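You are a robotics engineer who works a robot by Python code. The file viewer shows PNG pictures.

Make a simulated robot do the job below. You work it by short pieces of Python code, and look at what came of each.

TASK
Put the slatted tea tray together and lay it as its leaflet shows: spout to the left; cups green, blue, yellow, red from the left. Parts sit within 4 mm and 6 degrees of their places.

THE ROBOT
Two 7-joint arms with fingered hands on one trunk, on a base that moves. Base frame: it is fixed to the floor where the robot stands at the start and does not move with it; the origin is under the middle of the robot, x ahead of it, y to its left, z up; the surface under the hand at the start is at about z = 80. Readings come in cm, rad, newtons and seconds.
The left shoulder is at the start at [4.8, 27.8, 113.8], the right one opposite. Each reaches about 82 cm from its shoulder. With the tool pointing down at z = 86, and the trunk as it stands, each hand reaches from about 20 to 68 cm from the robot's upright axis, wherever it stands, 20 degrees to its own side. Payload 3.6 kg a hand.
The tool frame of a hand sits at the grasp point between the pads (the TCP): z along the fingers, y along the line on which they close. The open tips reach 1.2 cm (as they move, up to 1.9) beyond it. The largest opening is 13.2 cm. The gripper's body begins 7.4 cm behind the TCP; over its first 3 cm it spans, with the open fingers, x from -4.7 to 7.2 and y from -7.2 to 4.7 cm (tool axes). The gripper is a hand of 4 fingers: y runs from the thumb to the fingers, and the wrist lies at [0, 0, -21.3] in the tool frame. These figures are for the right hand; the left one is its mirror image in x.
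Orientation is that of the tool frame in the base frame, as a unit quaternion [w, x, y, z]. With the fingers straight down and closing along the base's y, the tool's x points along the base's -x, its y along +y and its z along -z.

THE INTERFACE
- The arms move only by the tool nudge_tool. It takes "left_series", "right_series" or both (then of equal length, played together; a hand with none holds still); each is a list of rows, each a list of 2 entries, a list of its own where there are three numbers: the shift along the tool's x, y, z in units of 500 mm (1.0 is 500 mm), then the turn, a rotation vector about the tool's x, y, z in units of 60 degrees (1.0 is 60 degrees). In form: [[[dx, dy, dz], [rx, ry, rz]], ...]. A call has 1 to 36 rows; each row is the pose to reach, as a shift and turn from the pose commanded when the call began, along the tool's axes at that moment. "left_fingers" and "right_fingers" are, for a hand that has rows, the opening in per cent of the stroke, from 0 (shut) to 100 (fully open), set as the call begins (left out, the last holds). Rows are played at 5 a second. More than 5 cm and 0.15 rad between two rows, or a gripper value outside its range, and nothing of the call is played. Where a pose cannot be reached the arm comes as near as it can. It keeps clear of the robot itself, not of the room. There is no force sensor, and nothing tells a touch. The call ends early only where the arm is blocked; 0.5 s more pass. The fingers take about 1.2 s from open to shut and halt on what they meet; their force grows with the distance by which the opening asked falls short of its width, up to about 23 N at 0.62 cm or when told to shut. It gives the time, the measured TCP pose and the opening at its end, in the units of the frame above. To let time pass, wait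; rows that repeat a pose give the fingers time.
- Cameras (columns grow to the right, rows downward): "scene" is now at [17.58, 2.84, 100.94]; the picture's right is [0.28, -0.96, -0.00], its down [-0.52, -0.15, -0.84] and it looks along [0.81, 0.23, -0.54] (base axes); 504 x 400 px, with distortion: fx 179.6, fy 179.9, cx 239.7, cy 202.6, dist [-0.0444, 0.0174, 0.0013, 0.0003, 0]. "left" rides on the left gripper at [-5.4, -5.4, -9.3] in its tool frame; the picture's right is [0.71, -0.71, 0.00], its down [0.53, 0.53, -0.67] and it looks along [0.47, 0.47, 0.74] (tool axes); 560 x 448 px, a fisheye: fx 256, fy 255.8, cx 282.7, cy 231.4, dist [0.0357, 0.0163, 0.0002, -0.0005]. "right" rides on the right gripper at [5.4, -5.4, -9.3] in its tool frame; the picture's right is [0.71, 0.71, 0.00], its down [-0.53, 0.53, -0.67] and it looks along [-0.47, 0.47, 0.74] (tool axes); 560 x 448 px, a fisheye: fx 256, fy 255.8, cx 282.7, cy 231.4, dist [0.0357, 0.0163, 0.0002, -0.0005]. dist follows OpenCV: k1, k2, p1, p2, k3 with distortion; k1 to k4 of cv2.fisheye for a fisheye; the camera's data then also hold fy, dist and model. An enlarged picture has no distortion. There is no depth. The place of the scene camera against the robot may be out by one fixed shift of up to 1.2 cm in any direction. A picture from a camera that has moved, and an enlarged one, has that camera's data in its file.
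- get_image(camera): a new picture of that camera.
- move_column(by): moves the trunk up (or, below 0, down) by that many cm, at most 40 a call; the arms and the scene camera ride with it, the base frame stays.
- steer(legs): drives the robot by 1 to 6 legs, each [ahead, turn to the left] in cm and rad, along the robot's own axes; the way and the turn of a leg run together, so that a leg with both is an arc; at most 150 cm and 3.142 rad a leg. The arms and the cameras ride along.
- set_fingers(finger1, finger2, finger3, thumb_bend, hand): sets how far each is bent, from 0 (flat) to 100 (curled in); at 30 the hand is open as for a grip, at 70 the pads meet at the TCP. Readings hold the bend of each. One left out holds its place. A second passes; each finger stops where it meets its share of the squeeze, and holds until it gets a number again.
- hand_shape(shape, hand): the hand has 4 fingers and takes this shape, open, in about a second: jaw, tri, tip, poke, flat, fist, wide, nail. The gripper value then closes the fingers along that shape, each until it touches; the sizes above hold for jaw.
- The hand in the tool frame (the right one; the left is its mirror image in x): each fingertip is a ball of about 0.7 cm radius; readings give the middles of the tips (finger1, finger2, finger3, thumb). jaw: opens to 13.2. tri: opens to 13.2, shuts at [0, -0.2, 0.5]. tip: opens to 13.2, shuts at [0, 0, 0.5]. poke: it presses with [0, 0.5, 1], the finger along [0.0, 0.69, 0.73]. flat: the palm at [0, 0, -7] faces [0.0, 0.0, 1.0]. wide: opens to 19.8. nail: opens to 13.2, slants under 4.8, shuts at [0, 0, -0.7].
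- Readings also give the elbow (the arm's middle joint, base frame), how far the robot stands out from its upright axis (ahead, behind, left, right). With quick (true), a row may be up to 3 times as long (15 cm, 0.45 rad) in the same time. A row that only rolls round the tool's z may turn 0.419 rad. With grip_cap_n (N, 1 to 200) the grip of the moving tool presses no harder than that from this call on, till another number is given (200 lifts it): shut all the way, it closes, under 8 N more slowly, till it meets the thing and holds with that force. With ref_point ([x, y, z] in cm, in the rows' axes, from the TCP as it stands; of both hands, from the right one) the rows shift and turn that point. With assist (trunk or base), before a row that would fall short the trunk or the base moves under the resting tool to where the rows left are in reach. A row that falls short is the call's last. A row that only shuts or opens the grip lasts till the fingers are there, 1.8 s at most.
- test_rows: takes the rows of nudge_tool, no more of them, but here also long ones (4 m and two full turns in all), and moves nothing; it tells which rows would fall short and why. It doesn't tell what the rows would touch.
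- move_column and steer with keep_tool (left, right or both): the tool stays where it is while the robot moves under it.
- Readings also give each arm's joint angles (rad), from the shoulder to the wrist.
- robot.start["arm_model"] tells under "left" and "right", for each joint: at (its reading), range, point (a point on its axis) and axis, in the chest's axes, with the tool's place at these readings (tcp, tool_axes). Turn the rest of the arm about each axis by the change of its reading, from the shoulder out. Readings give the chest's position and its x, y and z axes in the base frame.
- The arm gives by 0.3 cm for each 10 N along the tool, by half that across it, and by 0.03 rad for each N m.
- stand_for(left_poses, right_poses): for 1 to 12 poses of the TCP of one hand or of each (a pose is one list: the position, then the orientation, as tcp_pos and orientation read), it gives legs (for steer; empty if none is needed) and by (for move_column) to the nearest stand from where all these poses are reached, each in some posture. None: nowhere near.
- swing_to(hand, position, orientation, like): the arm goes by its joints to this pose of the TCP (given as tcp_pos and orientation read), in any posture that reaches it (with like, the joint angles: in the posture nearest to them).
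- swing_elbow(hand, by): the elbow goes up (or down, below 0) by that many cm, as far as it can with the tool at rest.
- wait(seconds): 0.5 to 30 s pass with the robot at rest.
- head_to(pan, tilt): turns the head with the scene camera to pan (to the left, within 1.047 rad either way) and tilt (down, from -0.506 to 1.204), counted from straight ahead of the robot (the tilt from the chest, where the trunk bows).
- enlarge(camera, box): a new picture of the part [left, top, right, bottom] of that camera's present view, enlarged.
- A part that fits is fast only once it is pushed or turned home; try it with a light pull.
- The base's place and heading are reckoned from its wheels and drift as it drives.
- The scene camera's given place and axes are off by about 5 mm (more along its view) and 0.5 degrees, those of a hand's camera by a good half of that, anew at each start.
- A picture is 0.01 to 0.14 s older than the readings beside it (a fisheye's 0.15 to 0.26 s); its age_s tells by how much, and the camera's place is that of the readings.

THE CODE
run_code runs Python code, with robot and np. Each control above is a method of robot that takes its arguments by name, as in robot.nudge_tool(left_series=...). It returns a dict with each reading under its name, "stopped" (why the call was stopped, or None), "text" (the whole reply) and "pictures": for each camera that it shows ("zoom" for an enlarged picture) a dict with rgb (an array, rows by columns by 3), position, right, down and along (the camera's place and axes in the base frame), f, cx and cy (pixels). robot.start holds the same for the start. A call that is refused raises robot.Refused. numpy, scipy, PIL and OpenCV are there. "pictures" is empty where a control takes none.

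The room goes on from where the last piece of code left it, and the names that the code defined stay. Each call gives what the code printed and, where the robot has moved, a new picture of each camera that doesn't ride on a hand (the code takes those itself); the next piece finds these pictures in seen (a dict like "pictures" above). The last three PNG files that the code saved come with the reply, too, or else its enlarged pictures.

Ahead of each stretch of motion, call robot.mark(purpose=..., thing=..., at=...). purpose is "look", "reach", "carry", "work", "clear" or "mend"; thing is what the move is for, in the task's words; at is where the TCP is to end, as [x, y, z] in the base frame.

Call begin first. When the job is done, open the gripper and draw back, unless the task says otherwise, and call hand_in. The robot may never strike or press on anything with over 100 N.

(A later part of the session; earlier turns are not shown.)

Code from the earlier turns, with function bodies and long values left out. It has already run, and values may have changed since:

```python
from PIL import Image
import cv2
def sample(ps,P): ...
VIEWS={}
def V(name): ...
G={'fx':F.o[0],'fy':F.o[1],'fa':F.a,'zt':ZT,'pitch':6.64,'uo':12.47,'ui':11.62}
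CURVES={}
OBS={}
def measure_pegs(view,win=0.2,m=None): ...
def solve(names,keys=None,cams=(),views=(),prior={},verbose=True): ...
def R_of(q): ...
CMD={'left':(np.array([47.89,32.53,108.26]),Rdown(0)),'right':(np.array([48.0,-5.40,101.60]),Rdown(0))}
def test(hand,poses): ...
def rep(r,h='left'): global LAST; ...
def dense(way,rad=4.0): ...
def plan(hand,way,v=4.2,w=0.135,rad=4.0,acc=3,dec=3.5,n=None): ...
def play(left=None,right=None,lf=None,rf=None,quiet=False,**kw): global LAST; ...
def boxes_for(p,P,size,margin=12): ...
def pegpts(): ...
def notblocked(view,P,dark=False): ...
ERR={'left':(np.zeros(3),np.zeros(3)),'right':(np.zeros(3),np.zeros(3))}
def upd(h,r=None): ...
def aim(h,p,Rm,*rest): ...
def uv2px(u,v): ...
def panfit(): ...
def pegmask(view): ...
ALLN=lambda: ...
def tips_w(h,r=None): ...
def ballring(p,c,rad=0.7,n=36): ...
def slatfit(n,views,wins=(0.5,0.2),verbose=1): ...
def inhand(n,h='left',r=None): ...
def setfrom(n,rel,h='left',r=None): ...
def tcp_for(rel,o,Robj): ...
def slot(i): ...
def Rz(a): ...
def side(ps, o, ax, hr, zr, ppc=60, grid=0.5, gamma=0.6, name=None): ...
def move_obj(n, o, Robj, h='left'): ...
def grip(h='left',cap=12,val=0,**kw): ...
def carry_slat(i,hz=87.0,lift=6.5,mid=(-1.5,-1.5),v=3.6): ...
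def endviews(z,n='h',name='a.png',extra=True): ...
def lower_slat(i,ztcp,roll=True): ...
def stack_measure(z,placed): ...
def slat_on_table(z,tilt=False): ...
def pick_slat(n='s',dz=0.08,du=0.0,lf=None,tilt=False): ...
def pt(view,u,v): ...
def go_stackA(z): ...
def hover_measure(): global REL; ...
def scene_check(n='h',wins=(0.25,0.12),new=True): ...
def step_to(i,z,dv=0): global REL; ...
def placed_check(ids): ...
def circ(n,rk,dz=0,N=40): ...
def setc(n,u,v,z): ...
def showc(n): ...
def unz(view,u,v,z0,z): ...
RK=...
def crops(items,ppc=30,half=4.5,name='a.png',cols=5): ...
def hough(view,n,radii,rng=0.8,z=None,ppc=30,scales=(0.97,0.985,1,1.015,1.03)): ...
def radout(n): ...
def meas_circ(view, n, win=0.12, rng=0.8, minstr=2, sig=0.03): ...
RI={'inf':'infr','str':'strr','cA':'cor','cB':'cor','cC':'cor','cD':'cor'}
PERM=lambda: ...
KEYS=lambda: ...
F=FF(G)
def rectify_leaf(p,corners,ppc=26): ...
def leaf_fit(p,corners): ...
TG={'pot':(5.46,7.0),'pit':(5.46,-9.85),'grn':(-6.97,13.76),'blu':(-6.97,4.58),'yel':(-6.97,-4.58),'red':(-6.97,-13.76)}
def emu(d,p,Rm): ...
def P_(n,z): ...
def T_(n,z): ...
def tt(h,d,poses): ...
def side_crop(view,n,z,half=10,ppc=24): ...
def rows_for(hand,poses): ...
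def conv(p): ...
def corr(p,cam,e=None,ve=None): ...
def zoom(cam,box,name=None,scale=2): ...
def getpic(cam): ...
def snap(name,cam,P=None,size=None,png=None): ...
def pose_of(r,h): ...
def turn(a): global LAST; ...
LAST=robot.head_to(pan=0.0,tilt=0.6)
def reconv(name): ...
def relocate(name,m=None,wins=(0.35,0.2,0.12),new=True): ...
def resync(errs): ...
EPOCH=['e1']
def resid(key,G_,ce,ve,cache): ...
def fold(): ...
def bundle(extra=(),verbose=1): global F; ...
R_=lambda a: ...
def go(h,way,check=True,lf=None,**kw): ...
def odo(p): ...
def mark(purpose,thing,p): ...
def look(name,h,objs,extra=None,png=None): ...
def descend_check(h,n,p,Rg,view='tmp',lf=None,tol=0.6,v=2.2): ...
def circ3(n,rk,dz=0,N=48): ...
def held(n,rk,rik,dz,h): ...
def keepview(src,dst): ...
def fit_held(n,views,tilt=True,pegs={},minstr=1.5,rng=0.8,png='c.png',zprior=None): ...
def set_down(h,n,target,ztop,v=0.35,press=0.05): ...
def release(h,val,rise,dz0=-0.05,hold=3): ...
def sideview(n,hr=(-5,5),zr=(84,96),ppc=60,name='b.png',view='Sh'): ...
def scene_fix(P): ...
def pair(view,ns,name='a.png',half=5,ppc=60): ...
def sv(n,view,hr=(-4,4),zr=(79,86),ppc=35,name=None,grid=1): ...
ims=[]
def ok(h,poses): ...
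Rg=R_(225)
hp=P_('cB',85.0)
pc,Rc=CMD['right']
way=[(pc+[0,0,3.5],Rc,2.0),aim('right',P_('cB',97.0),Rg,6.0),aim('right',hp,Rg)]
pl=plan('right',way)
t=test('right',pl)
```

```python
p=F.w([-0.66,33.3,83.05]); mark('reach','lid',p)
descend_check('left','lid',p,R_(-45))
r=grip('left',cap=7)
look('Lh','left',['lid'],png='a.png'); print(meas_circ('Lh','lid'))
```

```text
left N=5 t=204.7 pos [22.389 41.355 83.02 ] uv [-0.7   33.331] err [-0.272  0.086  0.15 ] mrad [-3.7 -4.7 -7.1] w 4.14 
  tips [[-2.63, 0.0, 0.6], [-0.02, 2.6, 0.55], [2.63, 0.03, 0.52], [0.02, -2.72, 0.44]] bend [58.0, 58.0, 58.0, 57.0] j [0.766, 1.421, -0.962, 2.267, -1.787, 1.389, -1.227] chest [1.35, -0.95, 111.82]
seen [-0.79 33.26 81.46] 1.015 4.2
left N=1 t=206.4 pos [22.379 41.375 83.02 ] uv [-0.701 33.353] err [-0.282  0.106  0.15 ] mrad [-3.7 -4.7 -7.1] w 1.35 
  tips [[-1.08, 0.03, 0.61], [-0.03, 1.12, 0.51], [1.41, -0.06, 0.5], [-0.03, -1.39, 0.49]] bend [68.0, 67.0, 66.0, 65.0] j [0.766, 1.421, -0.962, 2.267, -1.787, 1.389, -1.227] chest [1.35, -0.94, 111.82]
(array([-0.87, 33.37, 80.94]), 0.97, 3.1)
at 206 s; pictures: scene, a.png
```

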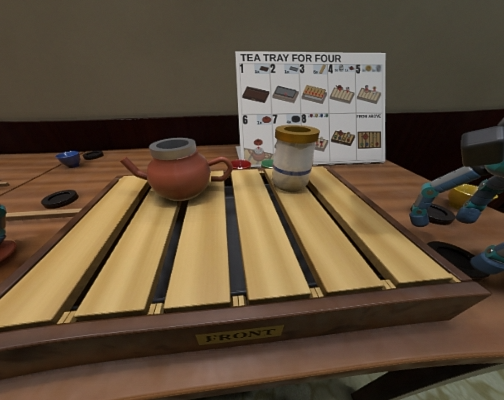

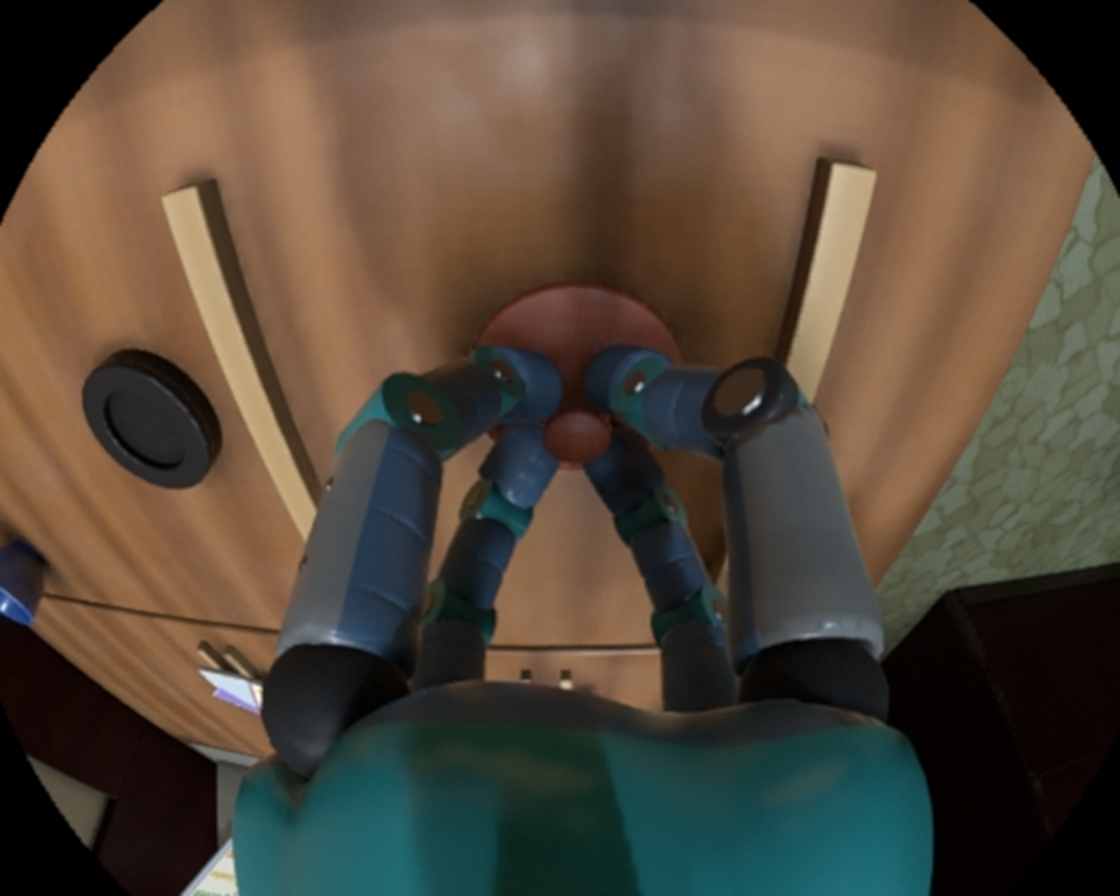

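```python
mark('carry','lid',F.w([5.42,7.0,95.8]))
Rg=R_(-45); ERR['left']=(np.array([-0.08,-0.03,0.18]),ERR['left'][1])
pc,Rc=CMD['left']
way=[(pc+[0,0,14.8],Rc,6.0),aim('left',F.w([5.42,7.0,98.1]),Rg,1.0),aim('left',F.w([5.42,7.0,97.3]),Rg)]
pl=plan('left',way); print(np.array([F.l(q[0]) for q in pl]).round(1))
t=test('left',pl); assert t.startswith('every'),t
r=play(left=pl); upd('left')
held('q','lidR',None,-1.73,'left')
G.update(infx=G['potx'],infy=G['poty'],infz=93.45,inftx=0.,infty=0.)
CURVES['inf']=circ3('inf','infR'); CURVES['inf_i']=circ3('inf','infr')
look('Lh','left',['q','inf'],pegpts())
scene_fix(np.vstack([CURVES['q'](G)[0],CURVES['pot'](G)[0]]))
sv('pot','Sh',hr=(-6,6),zr=(89,100),ppc=70,name='b.png')
print(pegmask('Lh'))
fit_held('q',['Lh'],tilt=False,pegs={'Lh':pegmask('Lh')},zprior=(G['qz'],0.1),png=None)
pair('Lh',['inf','q'])
```

```text
[[-0.5 33.1 83.6]
 [-0.5 33.1 85.6]
 [-0.5 33.1 89. ]
 [-0.5 33.  93.1]
 [-0.  31.2 96.6]
 [ 0.8 27.4 97.7]
 [ 1.7 23.4 97.8]
 [ 2.7 19.4 97.8]
 [ 3.6 15.5 97.8]
 [ 4.4 11.6 97.9]
 [ 5.1  8.8 97.9]
 [ 5.5  7.1 97.7]
 [ 5.5  7.  97.1]]
left N=13 t=209.5 pos [38.196 19.3   97.47 ] uv [5.318 6.872] err [-0.125 -0.188  0.35 ] mrad [-2.9 -0.8 -8.2] w 1.37 
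  tips [[-1.08, 0.03, 0.61], [-0.03, 1.12, 0.51], [1.41, -0.06, 0.5], [-0.02, -1.26, 0.47]] bend [68.0, 68.0, 66.0, 65.0] j [1.497, 0.672, -1.098, 1.794, -1.527, 1.719, -0.833] chest [1.39, -1.11, 112.16]
[False False False False False False  True False False False]
[(array([ 5.21,  6.76, 95.4 ]), 0.97, 3.4)]
qx=38.140(0.013) qy=19.117(0.016) qz=95.511(0.033)
Lh/q:30,0.016
q base [38.14  19.117 95.511] uv [5.196 6.726]
at 209 s; pictures: scene, b.png, a.png
```

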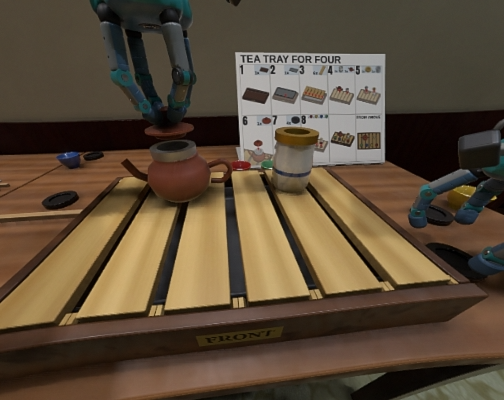

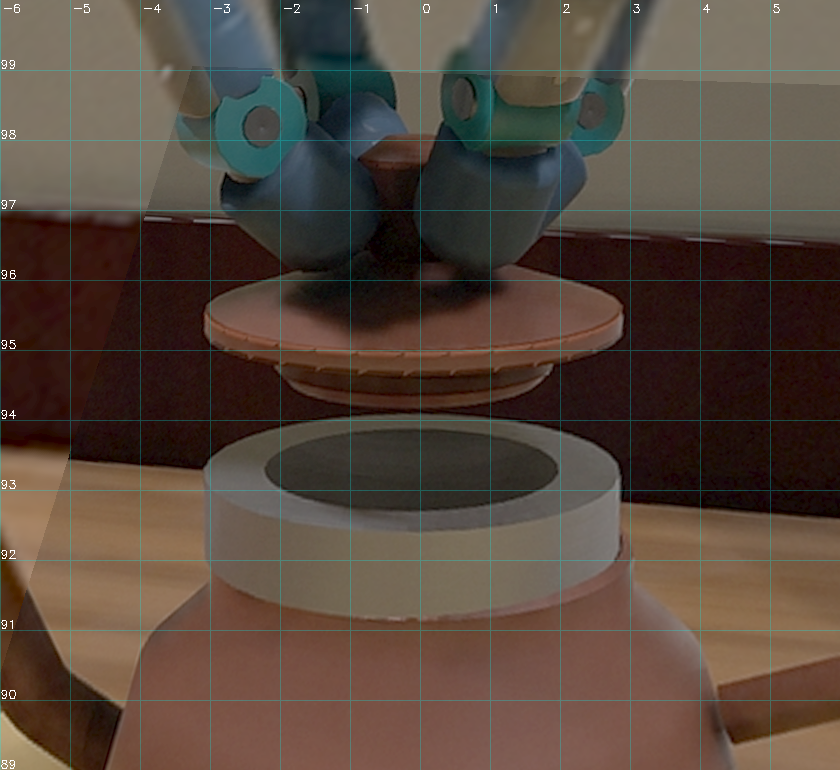

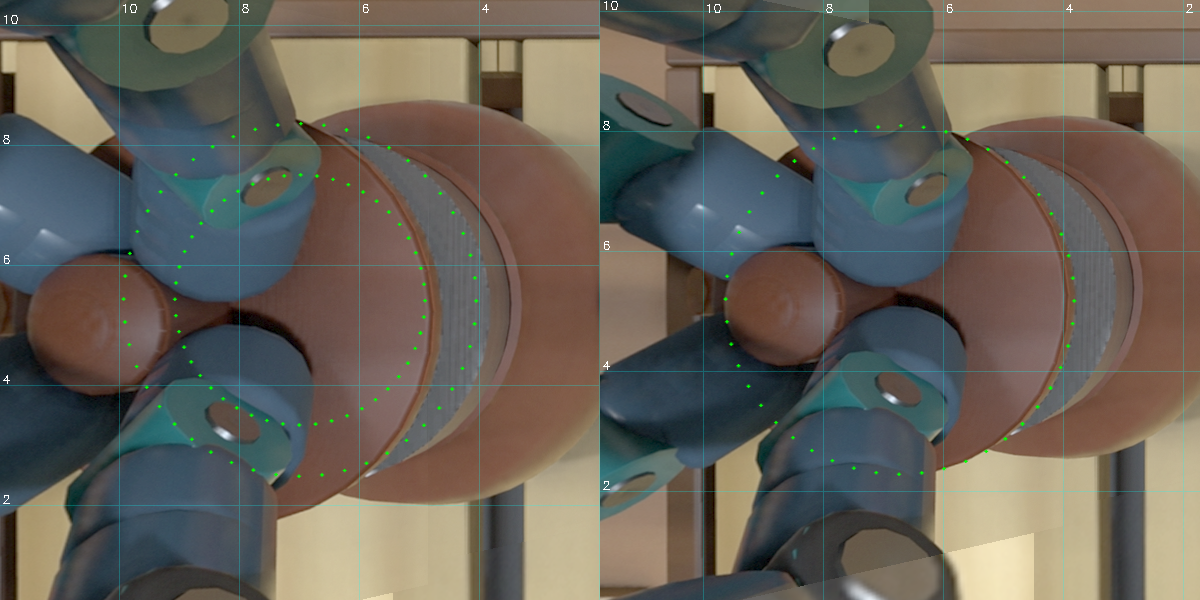

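```python
def arc(view,z,c,rr,angs,ppc=100):
    # radial colour profiles round c (F coords), as a picture
    R=np.arange(rr[0],rr[1],1/ppc); A=np.radians(angs)
    Q=np.stack([c[0]+R[None]*np.cos(A)[:,None],c[1]+R[None]*np.sin(A)[:,None],np.full((len(A),len(R)),z)],-1)
    im=sample(V(view),F.w(Q)); im=(255*(im/255.)**0.6).astype(np.uint8).copy()
    for r in np.arange(np.ceil(rr[0]*5)/5,rr[1],0.2): im[::6,int(round((r-rr[0])*ppc))%im.shape[1]]=(0,255,255)
    return im
A=np.arange(-170,-10,0.25)
a=arc('Lh',93.4,(5.28,6.75),(2.0,3.8),A,250); b=arc('Lh',95.35,(5.2,6.73),(2.0,3.8),A,250)
Image.fromarray(np.hstack([a,b])).save('a.png'); print(F.l(V('Lh')[0]['position']))
```

```text
[  5.51   -0.729 106.866]
at 209 s; pictures: a.png
```

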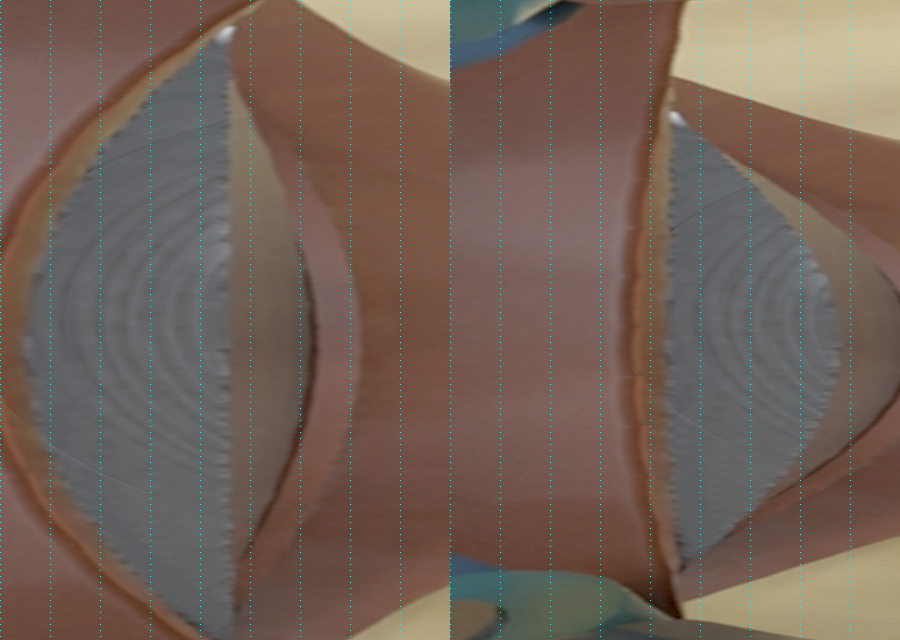

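```python
pc,Rc=CMD['left']; d=F.w([0.09,0.0,0])-F.w([0,0,0])
pl=plan('left',[(pc+d+[0,0,-0.6],Rc,0.3),(pc+d+[0,0,-1.97],Rc)],v=0.5)
r=play(left=pl)
G.update(qx=G['qx']+d[0],qy=G['qy']+d[1],qz=93.7)
scene_fix(np.vstack([CURVES['q'](G)[0]+[0,0,2],CURVES['pot'](G)[0]]))
sv('pot','Sh',hr=(-6,6),zr=(88,99),ppc=70,name='b.png')
```

```text
left N=8 t=211.6 pos [38.166 19.43  95.32 ] uv [5.341 7.003] err [-0.238 -0.093  0.17 ] mrad [-4.9 -0.4 -8.2] w 1.33 
  tips [[-1.08, 0.03, 0.61], [-0.03, 1.12, 0.51], [1.41, -0.06, 0.5], [-0.02, -1.26, 0.47]] bend [68.0, 67.0, 66.0, 65.0] j [1.464, 0.668, -1.121, 1.803, -1.566, 1.689, -0.836] chest [1.39, -1.1, 112.16]
at 212 s; pictures: scene, b.png
```

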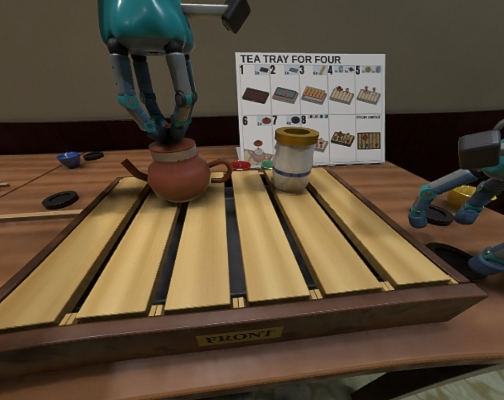

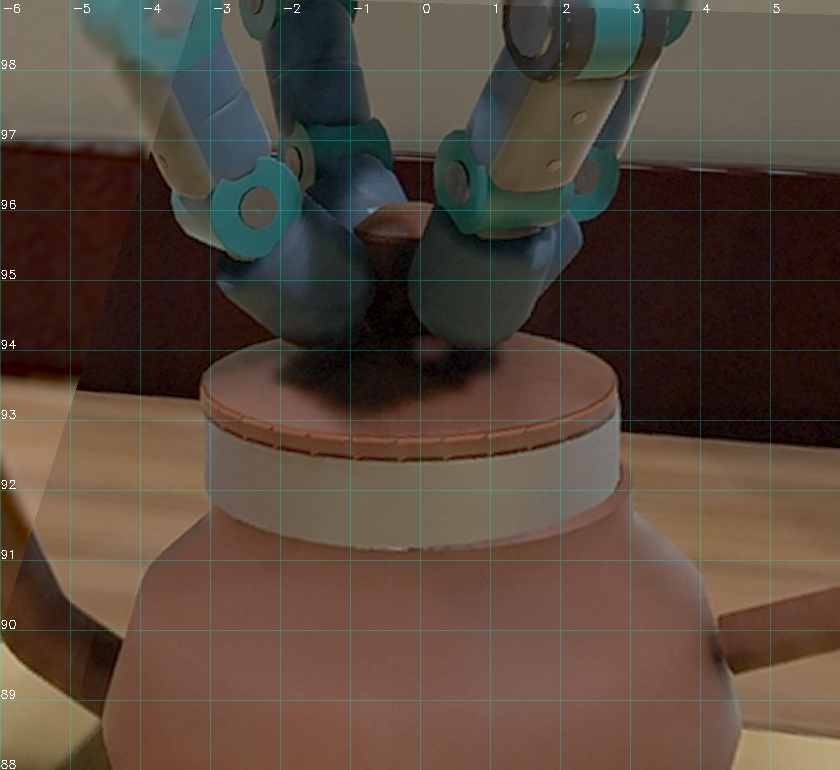

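```python
Rg=R_(-45); hp=P_('cC',85.0); p=pose_of(LAST,'left')[0]; mark('clear','lid',p+[0,0,3.5])
release('left',56,0,0.0)
mark('reach','coaster',P_('cC',81.35))
ERR['left']=(np.array([-0.15,0.0,0.18]),ERR['left'][1])
pc,Rc=CMD['left']
way=[(pc+[0,0,3.6],Rc,2.0),aim('left',P_('cC',96.0),Rg,7.0),aim('left',hp,Rg)]
pl=plan('left',way); print(np.array([F.l(q[0]) for q in pl]).round(1))
t=test('left',pl); assert t.startswith('every'),t
r=play(left=pl); upd('left')
look('Lh','left',['cC'],png='a.png'); print(meas_circ('Lh','cC')); showc('cC')
Image.fromarray(side_crop('Lh','cC',81.0,half=8,ppc=40)).save('b.png')
```

```text
[[ 5.6  7.  95.9]
 [ 5.7  7.2 97.9]
 [ 6.7 10.3 98.4]
 [ 7.9 14.2 98. ]
 [ 9.2 18.1 97.6]
 [10.4 22.  97.1]
 [11.7 26.  96.7]
 [12.9 29.8 96.1]
 [14.  33.  93.8]
 [14.4 34.3 90.1]
 [14.4 34.3 87.2]
 [14.4 34.3 85.4]
 [14.4 34.3 84.8]]
left N=13 t=216.4 pos [35.717 48.189 85.11 ] uv [14.235 34.462] err [-0.197  0.046  0.29 ] mrad [-4.2  3.5 -9.2] w 7.32 
  tips [[-4.27, 0.02, 0.45], [0.04, 4.26, 0.58], [4.31, 0.06, 0.5], [0.0, -4.38, 0.55]] bend [48.0, 48.0, 48.0, 48.0] j [1.052, 1.19, -1.07, 1.649, -1.669, 1.461, -1.588] chest [1.38, -1.1, 112.16]
(array([14.22, 34.25, 81.12]), 0.985, 5.5)
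cC base [35.764 48.143 81.322] uv [14.261 34.401]
at 216 s; pictures: scene, a.png, b.png
```

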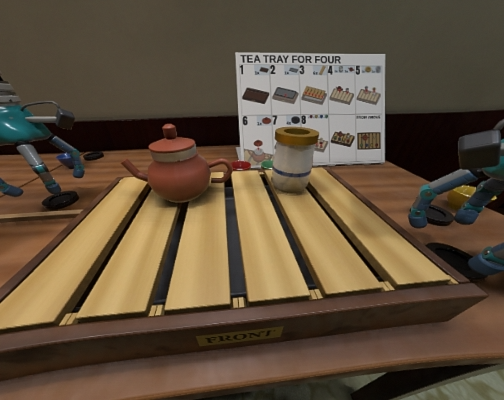

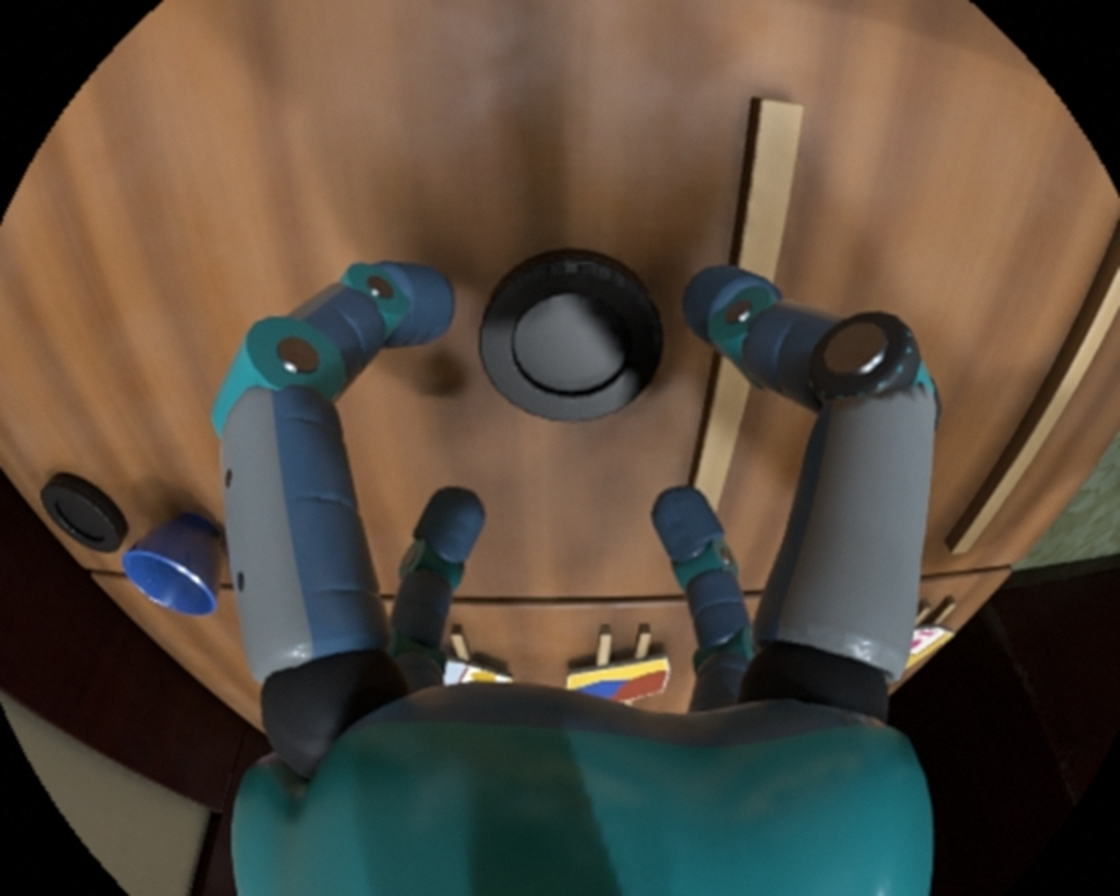

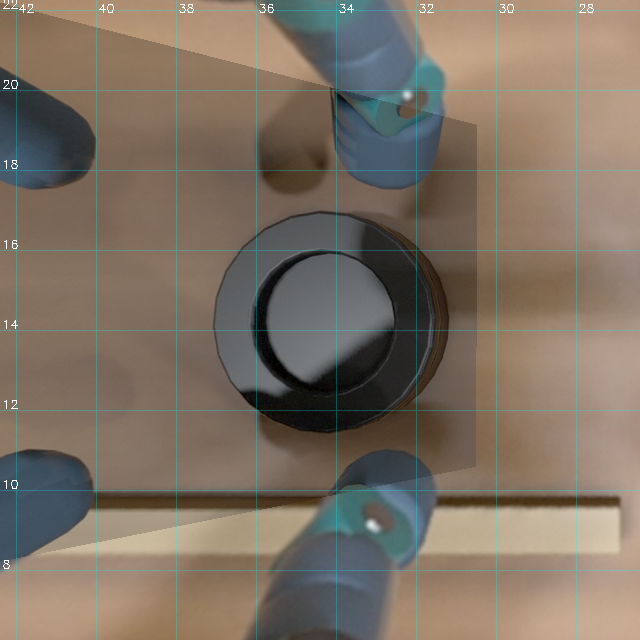

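```python
p=F.w([14.3,34.33,81.35]); mark('reach','coaster',p)
descend_check('left','cC',p,R_(-45))
r=grip('left',cap=9)
look('Lh','left',['cC'],png='a.png'); print(meas_circ('Lh','cC'))
```

```text
left N=5 t=217.7 pos [35.947 48.059 81.3  ] uv [14.397 34.253] err [-0.078  0.013  0.24 ] mrad [ -1.   -1.1 -10.2] w 7.32 
  tips [[-4.27, 0.02, 0.45], [-0.04, 4.3, 0.49], [4.31, 0.06, 0.5], [0.0, -4.38, 0.55]] bend [48.0, 48.0, 48.0, 48.0] j [1.002, 1.148, -1.096, 1.616, -1.726, 1.393, -1.59] chest [1.36, -1.13, 112.17]
seen [14.26 34.28 81.18] 0.985 4.6
left N=1 t=219.2 pos [35.927 48.059 81.28 ] uv [14.378 34.261] err [-0.098  0.013  0.22 ] mrad [ -0.6   0.8 -10.2] w 5.05 
  tips [[-3.01, 0.0, 0.51], [0.04, 3.4, 0.51], [3.34, -0.01, 0.51], [-0.02, -2.96, 0.48]] bend [56.0, 53.0, 54.0, 55.0] j [1.004, 1.148, -1.096, 1.618, -1.726, 1.393, -1.588] chest [1.37, -1.11, 112.16]
(array([14.49, 34.45, 81.18]), 0.985, 4.8)
at 219 s; pictures: scene, a.png
```

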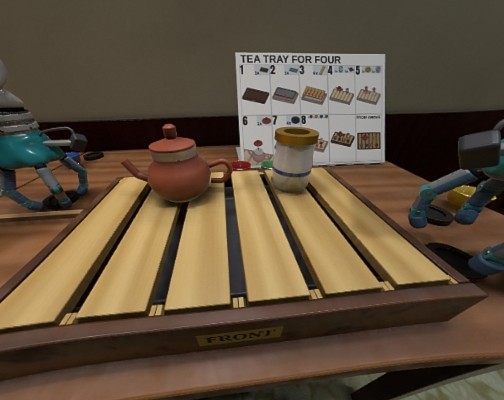

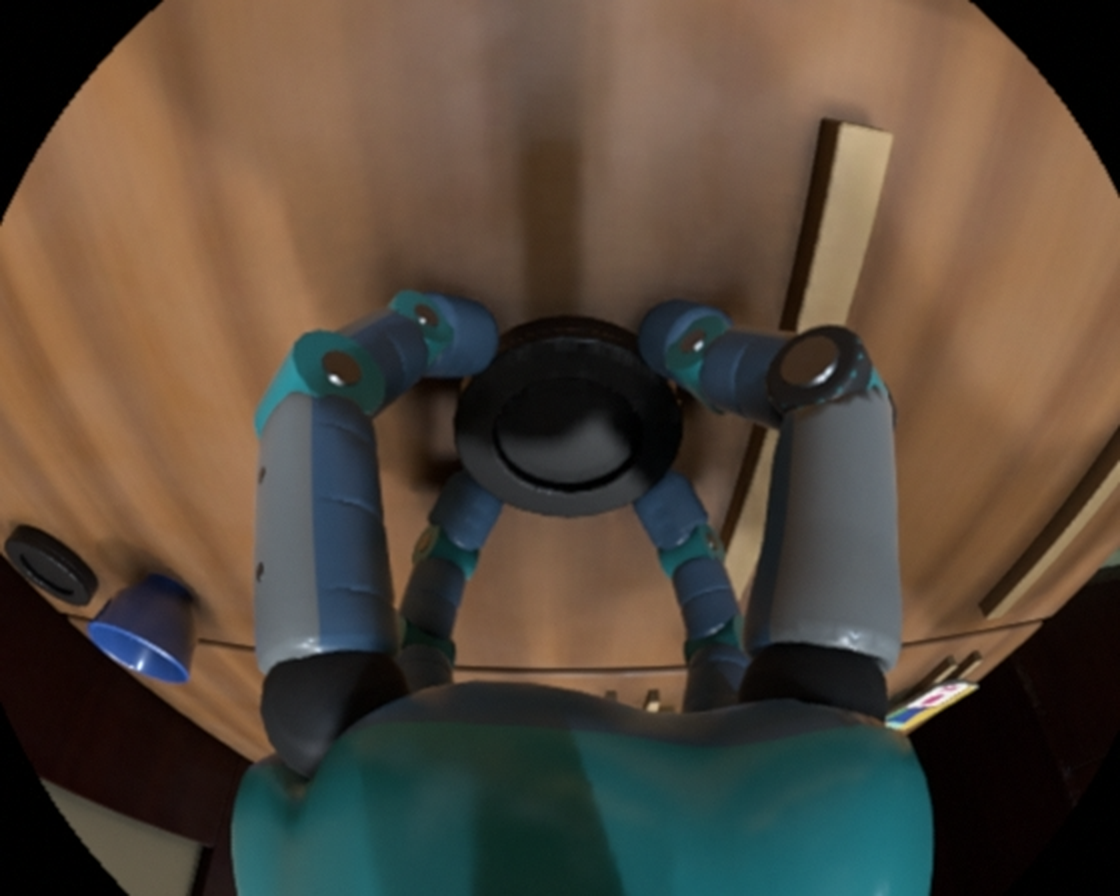

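```python
def hover_measure(h,rk,rik,dz,zp=0.1,hr=(-6,6),zr=(84,93),ring=True):
    view=h[0].upper()+'h'
    held('q',rk,rik,dz,h)
    look(view,h,['q'],pegpts()); m=pegmask(view); print('pegs',m.astype(int))
    scene_fix(CURVES['q'](G)[0])
    fit_held('q',[view,'Sh'],tilt=True,pegs={view:m} if m.sum()>=2 else {},zprior=(G['qz'],zp),png='a.png')
    sv('q','Sh',hr=hr,zr=zr,ppc=70,name='b.png')
    print('obj - tcp (uv,z)',np.round(F.l([G['qx'],G['qy'],G['qz']])-F.l(pose_of(LAST,h)[0]),2))
mark('carry','coaster',T_('grn',87.1))
Rg=R_(-45); ERR['left']=(np.array([-0.18,-0.05,0.2]),np.array([-0.003,-0.001,-0.008]))
pc,Rc=CMD['left']; t_=np.array(TG['grn'])-[0.1,0.2]
way=[(pc+[0,0,8.3],Rc,4.0),aim('left',F.w([-3.5,22.5,89.6]),Rg,6.0),aim('left',F.w([*t_,89.2]),Rg,1.0),aim('left',F.w([*t_,88.1]),Rg)]
pl=plan('left',way); print(np.array([F.l(q[0]) for q in pl]).round(1))
t=test('left',pl); assert t.startswith('every'),t
r=play(left=pl); upd('left')
hover_measure('left','coR','cor',0.05)
```

```text
[[14.5 34.2 81.7]
 [14.5 34.2 83.7]
 [14.3 34.1 86.9]
 [11.9 32.5 89.3]
 [ 8.7 30.4 89.4]
 [ 5.4 28.2 89.4]
 [ 2.1 26.1 89.4]
 [-1.  23.7 89.4]
 [-3.6 20.8 89.3]
 [-5.3 17.5 89.2]
 [-6.3 14.9 89.1]
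 [-6.9 13.6 88.4]
 [-6.9 13.5 87.9]]
left N=13 t=222.2 pos [24.055 20.675 88.34 ] uv [-7.183 13.623] err [-0.308 -0.035  0.44 ] mrad [-5.  -0.6 -7.1] w 5.05 
  tips [[-3.01, 0.0, 0.51], [0.04, 3.4, 0.51], [3.3, -0.07, 0.52], [0.08, -2.86, 0.47]] bend [56.0, 54.0, 54.0, 56.0] j [1.222, 0.813, -1.162, 2.37, -1.726, 1.662, -0.487] chest [1.26, -0.91, 111.83]
pegs [0 0 0 0 0 0 0 0 1 0]
[(array([-6.95, 13.82, 88.1 ]), 0.97, 4.8), (array([-7.08, 13.76, 88.39]), 1, 3.2)]
qx=24.187(0.005) qy=20.939(0.010) qz=88.241(0.010) qtx=-0.030(0.003) qty=-0.017(0.004)
Lh/q:42,0.021 Lh/q_i:40,0.020 Sh/q:31,0.025 Sh/q_i:27,0.036
q base [24.187 20.939 88.241] uv [-6.959 13.815]
tilt deg (about u, v) [-1.985 -0.243]
obj - tcp (uv,z) [ 0.22  0.19 -0.1 ]
at 222 s; pictures: scene, a.png, b.png
```

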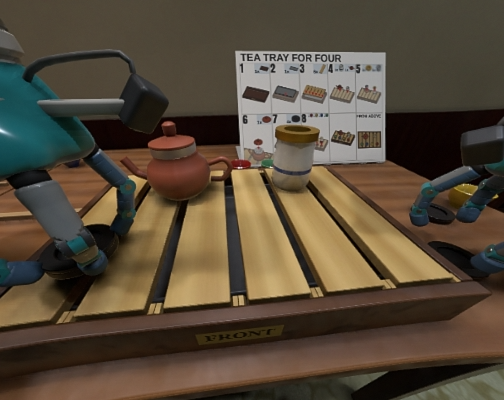

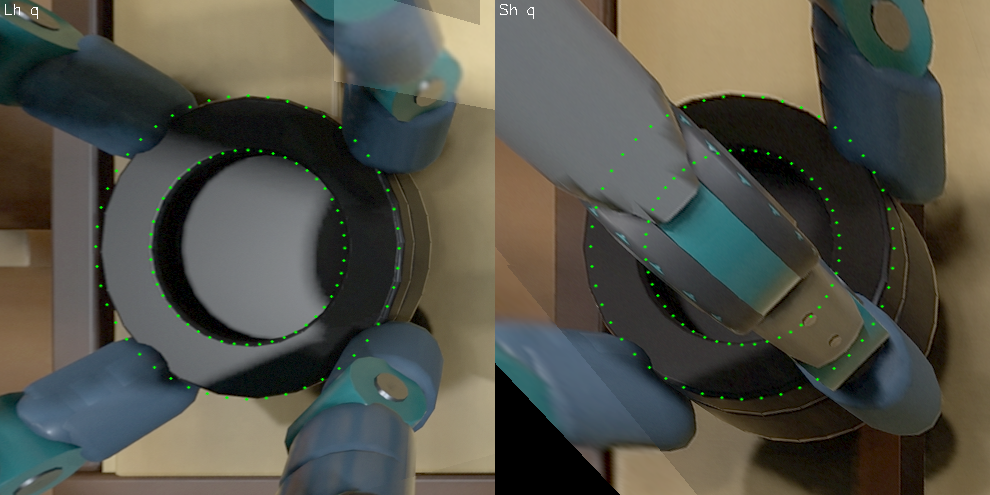

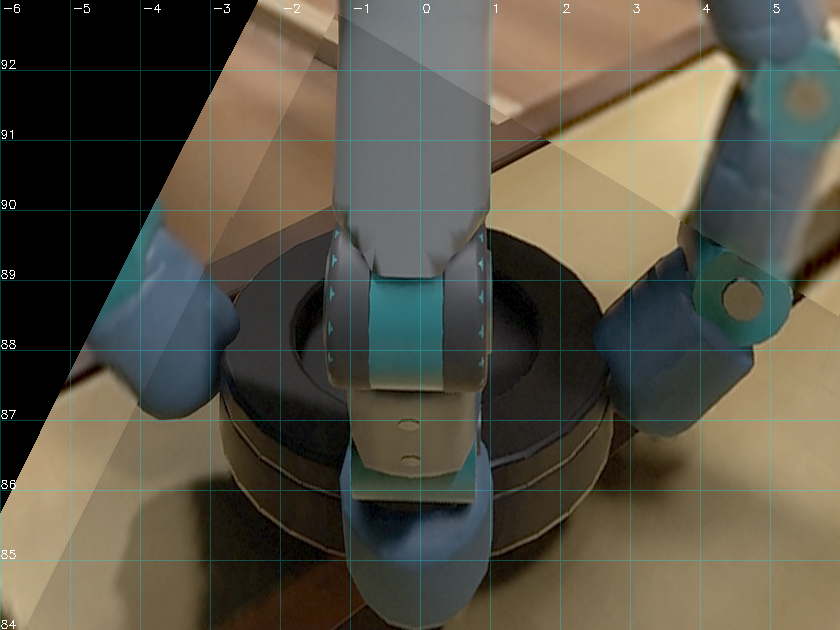

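```python
def lower(h,duv,dz,v=0.4):
    pc,Rc=CMD[h]; d=F.w([*duv,0])-F.w([0,0,0]); p0=pose_of(LAST,h)[0]
    r=play(**{h:plan(h,[(pc+d+[0,0,-min(0.5,dz*0.4)],Rc,0.2),(pc+d+[0,0,-dz],Rc)],v=v)})
    dp=pose_of(LAST,h)[0]-p0
    for k,x in zip('xyz',dp): G['q'+k]+=x
    showc('q')
lower('left',(0.02,-0.07),1.18)
look('Lh','left',['q'],pegpts()); scene_fix(CURVES['q'](G)[0])
fit_held('q',['Lh','Sh'],tilt=True,zprior=(87.1,0.1),png='a.png')
sv('q','Sh',hr=(-6,6),zr=(82,91),ppc=70,name='b.png')
```

```text
left N=7 t=223.7 pos [24.075 20.675 87.16 ] uv [-7.164 13.615] err [-0.334  0.021  0.44 ] mrad [-5.  -0.6 -9. ] w 5.05 
  tips [[-3.01, 0.0, 0.51], [0.04, 3.4, 0.51], [3.3, -0.07, 0.52], [0.08, -2.86, 0.47]] bend [56.0, 54.0, 54.0, 56.0] j [1.201, 0.806, -1.185, 2.361, -1.765, 1.649, -0.496] chest [1.23, -0.92, 111.83]
q base [24.207 20.939 87.061] uv [-6.94  13.807]
[(array([-7.11, 13.71, 87.06]), 1, 4.6), (array([-7.09, 13.71, 87.26]), 1.015, 3.3)]
qx=24.157(0.005) qy=20.780(0.011) qz=87.173(0.011) qtx=-0.044(0.003) qty=-0.011(0.004)
Lh/q:41,0.025 Lh/q_i:38,0.016 Sh/q:30,0.027 Sh/q_i:27,0.033
q base [24.157 20.78  87.173] uv [-7.049 13.68 ]
tilt deg (about u, v) [-2.572  0.412]
at 224 s; pictures: scene, a.png, b.png
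```

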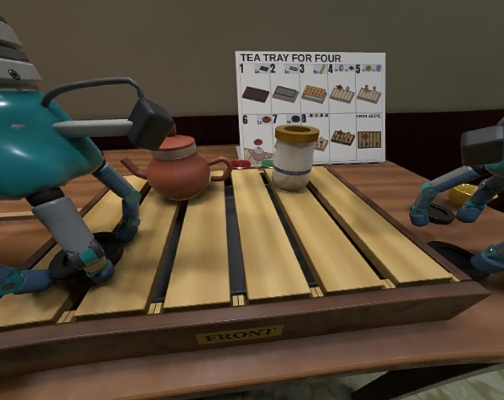

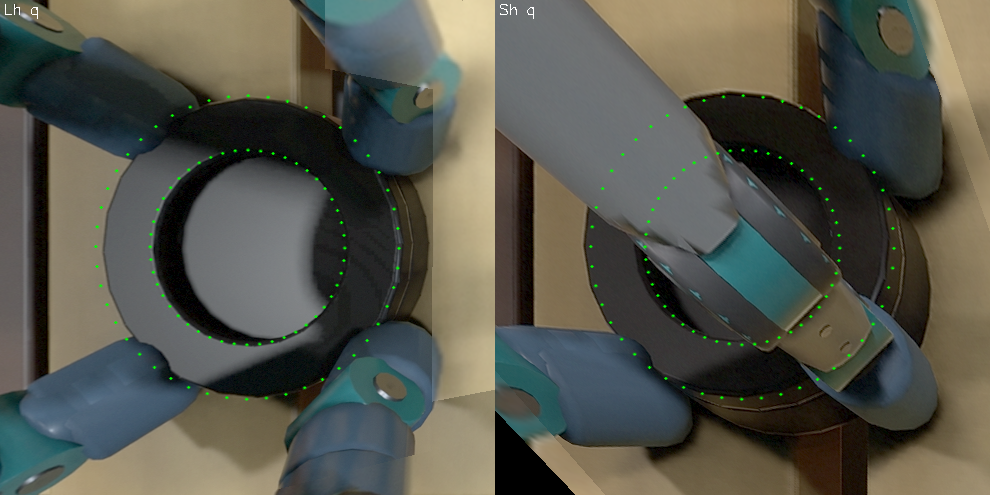

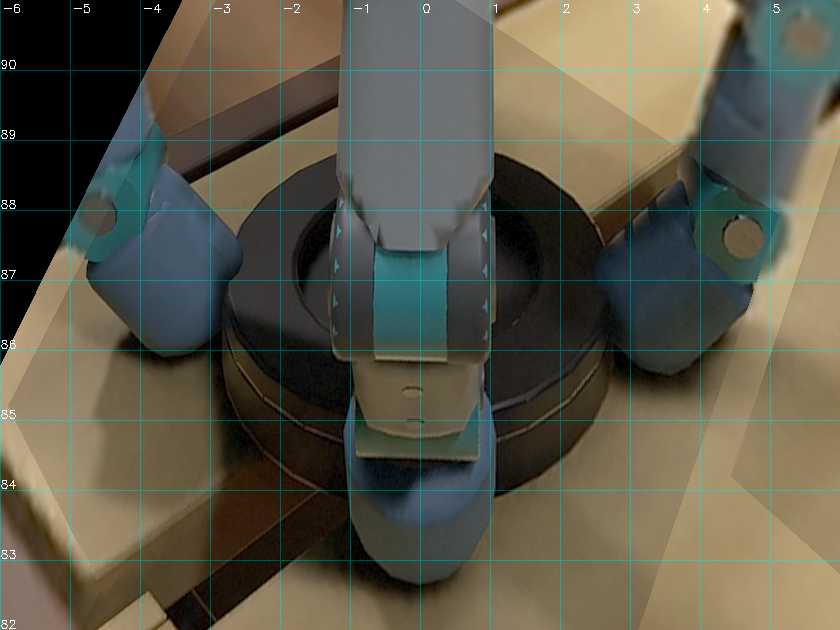

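```python
Rg=R_(-45); hp=F.w([20,38,92]); mark('clear','coaster',hp)
release('left',56,0,0.05)
ERR['left']=(np.array([-0.15,0.0,0.22]),ERR['left'][1])
pc,Rc=CMD['left']
way=[(pc+[0,0,3.3],Rc,2.0),aim('left',F.w([-3.5,24.5,91]),Rg,7.0),aim('left',hp,Rg)]
pl=plan('left',way)
t=test('left',pl); assert t.startswith('every'),t
r=play(left=pl); upd('left')
def defc(n,uv,z,rk,rik=None):
    p=F.w([*uv,z]); G.update({n+'x':p[0],n+'y':p[1],n+'z':z,n+'tx':0.,n+'ty':0.}); CURVES[n]=circ3(n,rk); RK[n]=rk
    if rik: CURVES[n+'_i']=circ3(n,rik); RI[n]=rik
defc('c1',TG['grn'],87.12,'coR','cor')
scene_fix(CURVES['c1'](G)[0]); fit_held('c1',['Sh'],tilt=False,zprior=(87.12,0.02),png='b.png')
p=F.w([-7.2,-28.72,81.37]); mark('reach','coaster',p)
descend_check('right','cB',p,R_(225))
r=grip('right',cap=9)
look('Rh','right',['cB'],png='a.png'); print(meas_circ('Rh','cB'))
```

```text
left N=13 t=228.3 pos [39.526 53.64  91.96 ] uv [19.859 38.01 ] err [-0.283 -0.045  0.18 ] mrad [-6.9 -0.2 -8.1] w 7.35 
  tips [[-4.38, -0.04, 0.5], [0.01, 4.38, 0.54], [4.35, 0.01, 0.49], [0.03, -4.34, 0.54]] bend [48.0, 47.0, 48.0, 48.0] j [1.199, 1.15, -1.026, 1.353, -1.609, 1.606, -1.812] chest [1.36, -1.02, 112.09]
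[(array([-6.9 , 13.83, 87.12]), 1, 5.0)]
c1x=24.230(0.009) c1y=20.966(0.021) c1z=87.133(0.016)
Sh/c1:48,0.015 Sh/c1_i:48,0.013
c1 base [24.23  20.966 87.133] uv [-6.909 13.823]
right N=5 t=229.5 pos [ 40.567 -18.27   81.42 ] uv [ -7.064 -28.677] err [-0.029  0.16   0.31 ] mrad [5.1 1.6 1.2] w 7.83 
  tips [[4.65, 0.04, 0.54], [-0.01, 4.66, 0.51], [-4.58, -0.02, 0.53], [-0.06, -4.63, 0.5]] bend [46.0, 46.0, 46.0, 46.0] j [1.0, 1.262, -1.255, 2.281, -1.861, 1.349, -1.201] chest [1.36, -1.02, 112.09]
seen [ -7.19 -28.73  81.19] 0.985 4.5
right N=1 t=231.3 pos [ 40.577 -18.28   81.44 ] uv [ -7.059 -28.69 ] err [-0.019  0.15   0.33 ] mrad [5.1 1.6 1.2] w 5.16 
  tips [[3.2, 0.02, 0.55], [0.03, 3.23, 0.48], [-3.2, 0.01, 0.5], [-0.04, -3.17, 0.49]] bend [55.0, 55.0, 55.0, 54.0] j [1.002, 1.262, -1.255, 2.281, -1.861, 1.349, -1.199] chest [1.36, -1.02, 112.09]
(array([ -7.02, -28.79,  81.47]), 1.015, 4.1)
at 231 s; pictures: scene, b.png, a.png
```

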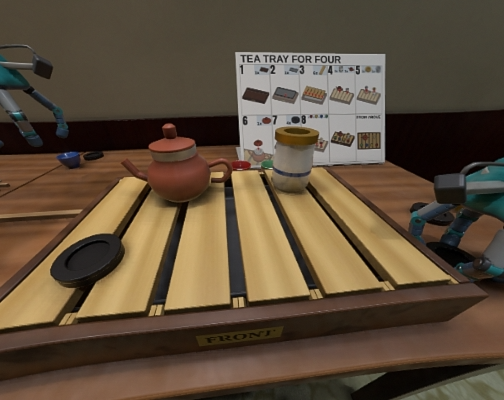

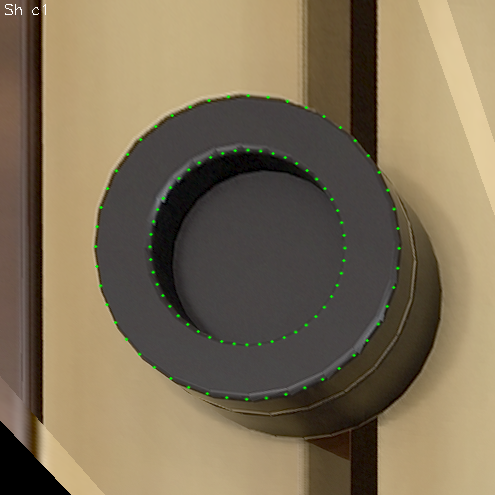

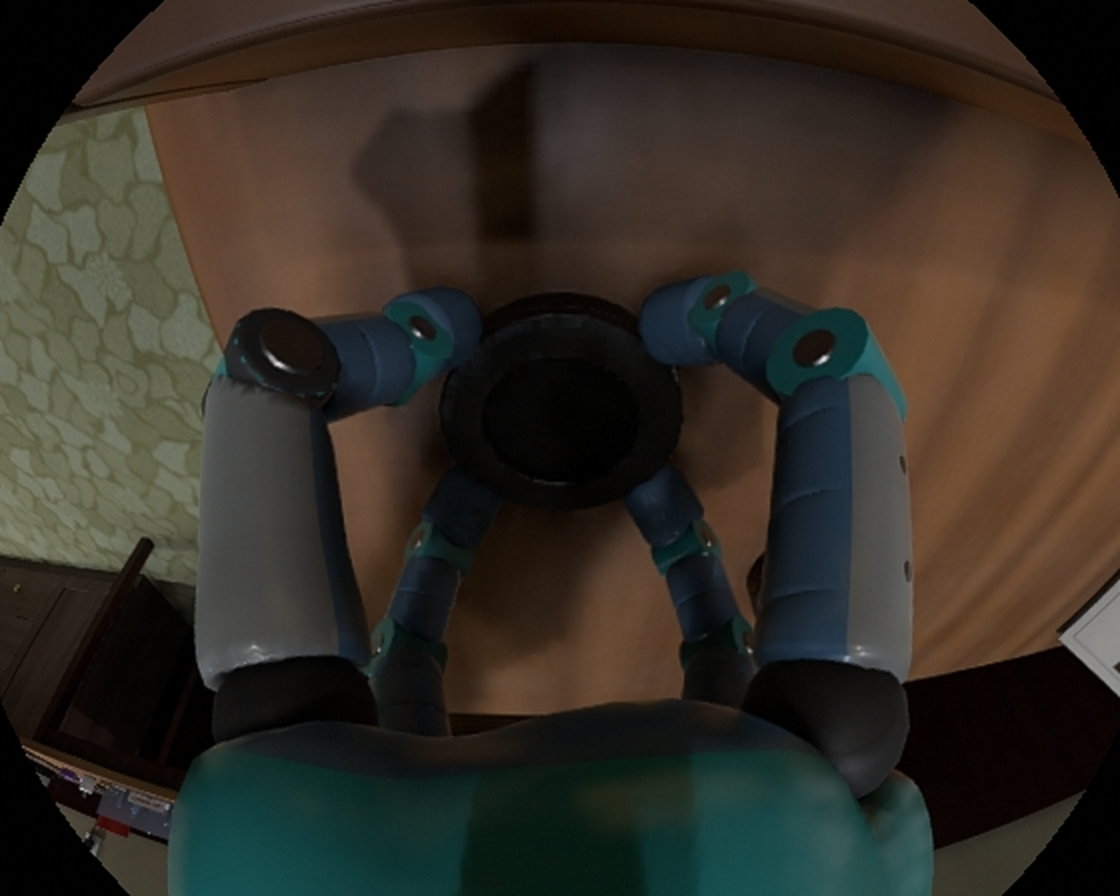

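```python
def hover_measure(h,rk,rik,dz,zp=0.1,hr=(-6,6),zr=(84,93),views=None):
    view=h[0].upper()+'h'
    held('q',rk,rik,dz,h)
    look(view,h,['q'],pegpts()); m=pegmask(view); print('pegs',m.astype(int))
    snap('Sh','scene',np.vstack([pegpts(),CURVES['q'](G)[0]])); VIEWS['Sh']['epoch']=EPOCH[0]; ms=pegmask('Sh'); print('scene pegs',ms.astype(int))
    VIEWS['Sh']['pri']=np.r_[[0.0012]*3,[0.07]*3]; measure_pegs('Sh',0.2); solve([],keys=[k for k in OBS if k[0]=='Sh'],views=['Sh'],verbose=0)
    z0=G['qz']
    fit_held('q',['Sh'],tilt=False,zprior=(z0,0.06),png=None); G['qz']=z0
    fit_held('q',[view,'Sh'],tilt=True,pegs={view:m} if m.sum()>=2 else {},zprior=(z0,zp),png='a.png')
    sv('q','Sh',hr=hr,zr=zr,ppc=70,name='b.png')
    print('obj - tcp (uv,z)',np.round(F.l([G['qx'],G['qy'],G['qz']])-F.l(pose_of(LAST,h)[0]),2))
mark('carry','coaster',T_('blu',87.2))
Rg=R_(225); ERR['right']=(np.array([-0.1,0.0,0.3]),np.array([0.002,0.004,0.0]))
pc,Rc=CMD['right']; t_=np.array(TG['blu'])-[0.05,-0.05]
way=[(pc+[0,0,8.0],Rc,3.0),aim('right',F.w([*t_,89.4]),Rg,1.5),aim('right',F.w([*t_,88.2]),Rg)]
pl=plan('right',way); print(np.array([F.l(q[0]) for q in pl]).round(1))
t=test('right',pl); assert t.startswith('every'),t
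r=play(right=pl); upd('right')
hover_measure('right','coR','cor',0.0)
```

```text
[[ -7.1 -28.8  81.8]
 [ -7.1 -28.8  83.7]
 [ -7.1 -28.8  86.9]
 [ -7.1 -26.1  89.1]
 [ -7.1 -22.3  89.1]
 [ -7.  -18.5  89.1]
 [ -7.  -14.7  89.1]
 [ -7.  -10.9  89.1]
 [ -7.   -7.   89.1]
 [ -7.   -3.2  89.1]
 [ -6.9   0.4  89.1]
 [ -6.9   3.2  89.1]
 [ -6.9   4.5  88.4]
 [ -6.9   4.6  87.9]]
right N=14 t=234.4 pos [27.558 12.386 88.27 ] uv [-7.168  4.625] err [-0.235 -0.062  0.37 ] mrad [ 5.3  6.2 -1.2] w 5.16 
  tips [[3.2, 0.02, 0.55], [-0.01, 3.03, 0.48], [-3.2, 0.01, 0.5], [-0.04, -3.17, 0.49]] bend [55.0, 55.0, 55.0, 54.0] j [1.48, 0.222, -1.288, 1.82, -1.719, 1.595, -0.586] chest [1.41, -0.96, 112.17]
pegs [0 0 0 0 0 0 0 0 1 1]
scene pegs [1 1 0 0 0 1 1 1 1 1]
[(array([-7.04,  4.62, 88.27]), 1, 4.2)]
qx=27.681(0.019) qy=12.446(0.017) qz=88.291(0.023)
Sh/q:39,0.017 Sh/q_i:46,0.024
q base [27.681 12.446 88.291] uv [-7.032  4.631]
[(array([-6.86,  4.57, 88.41]), 1.015, 4.6), (array([-7.03,  4.63, 88.27]), 1, 4.2)]
qx=27.755(0.006) qy=12.438(0.006) qz=88.331(0.007) qtx=-0.016(0.004) qty=-0.067(0.004)
Rh/q:41,0.026 Rh/q_i:37,0.076 Sh/q:31,0.027 Sh/q_i:38,0.029
q base [27.755 12.438 88.331] uv [-6.967  4.596]
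tilt deg (about u, v) [-2.334 -3.181]
obj - tcp (uv,z) [ 0.2  -0.03  0.06]
at 234 s; pictures: scene, a.png, b.png
```

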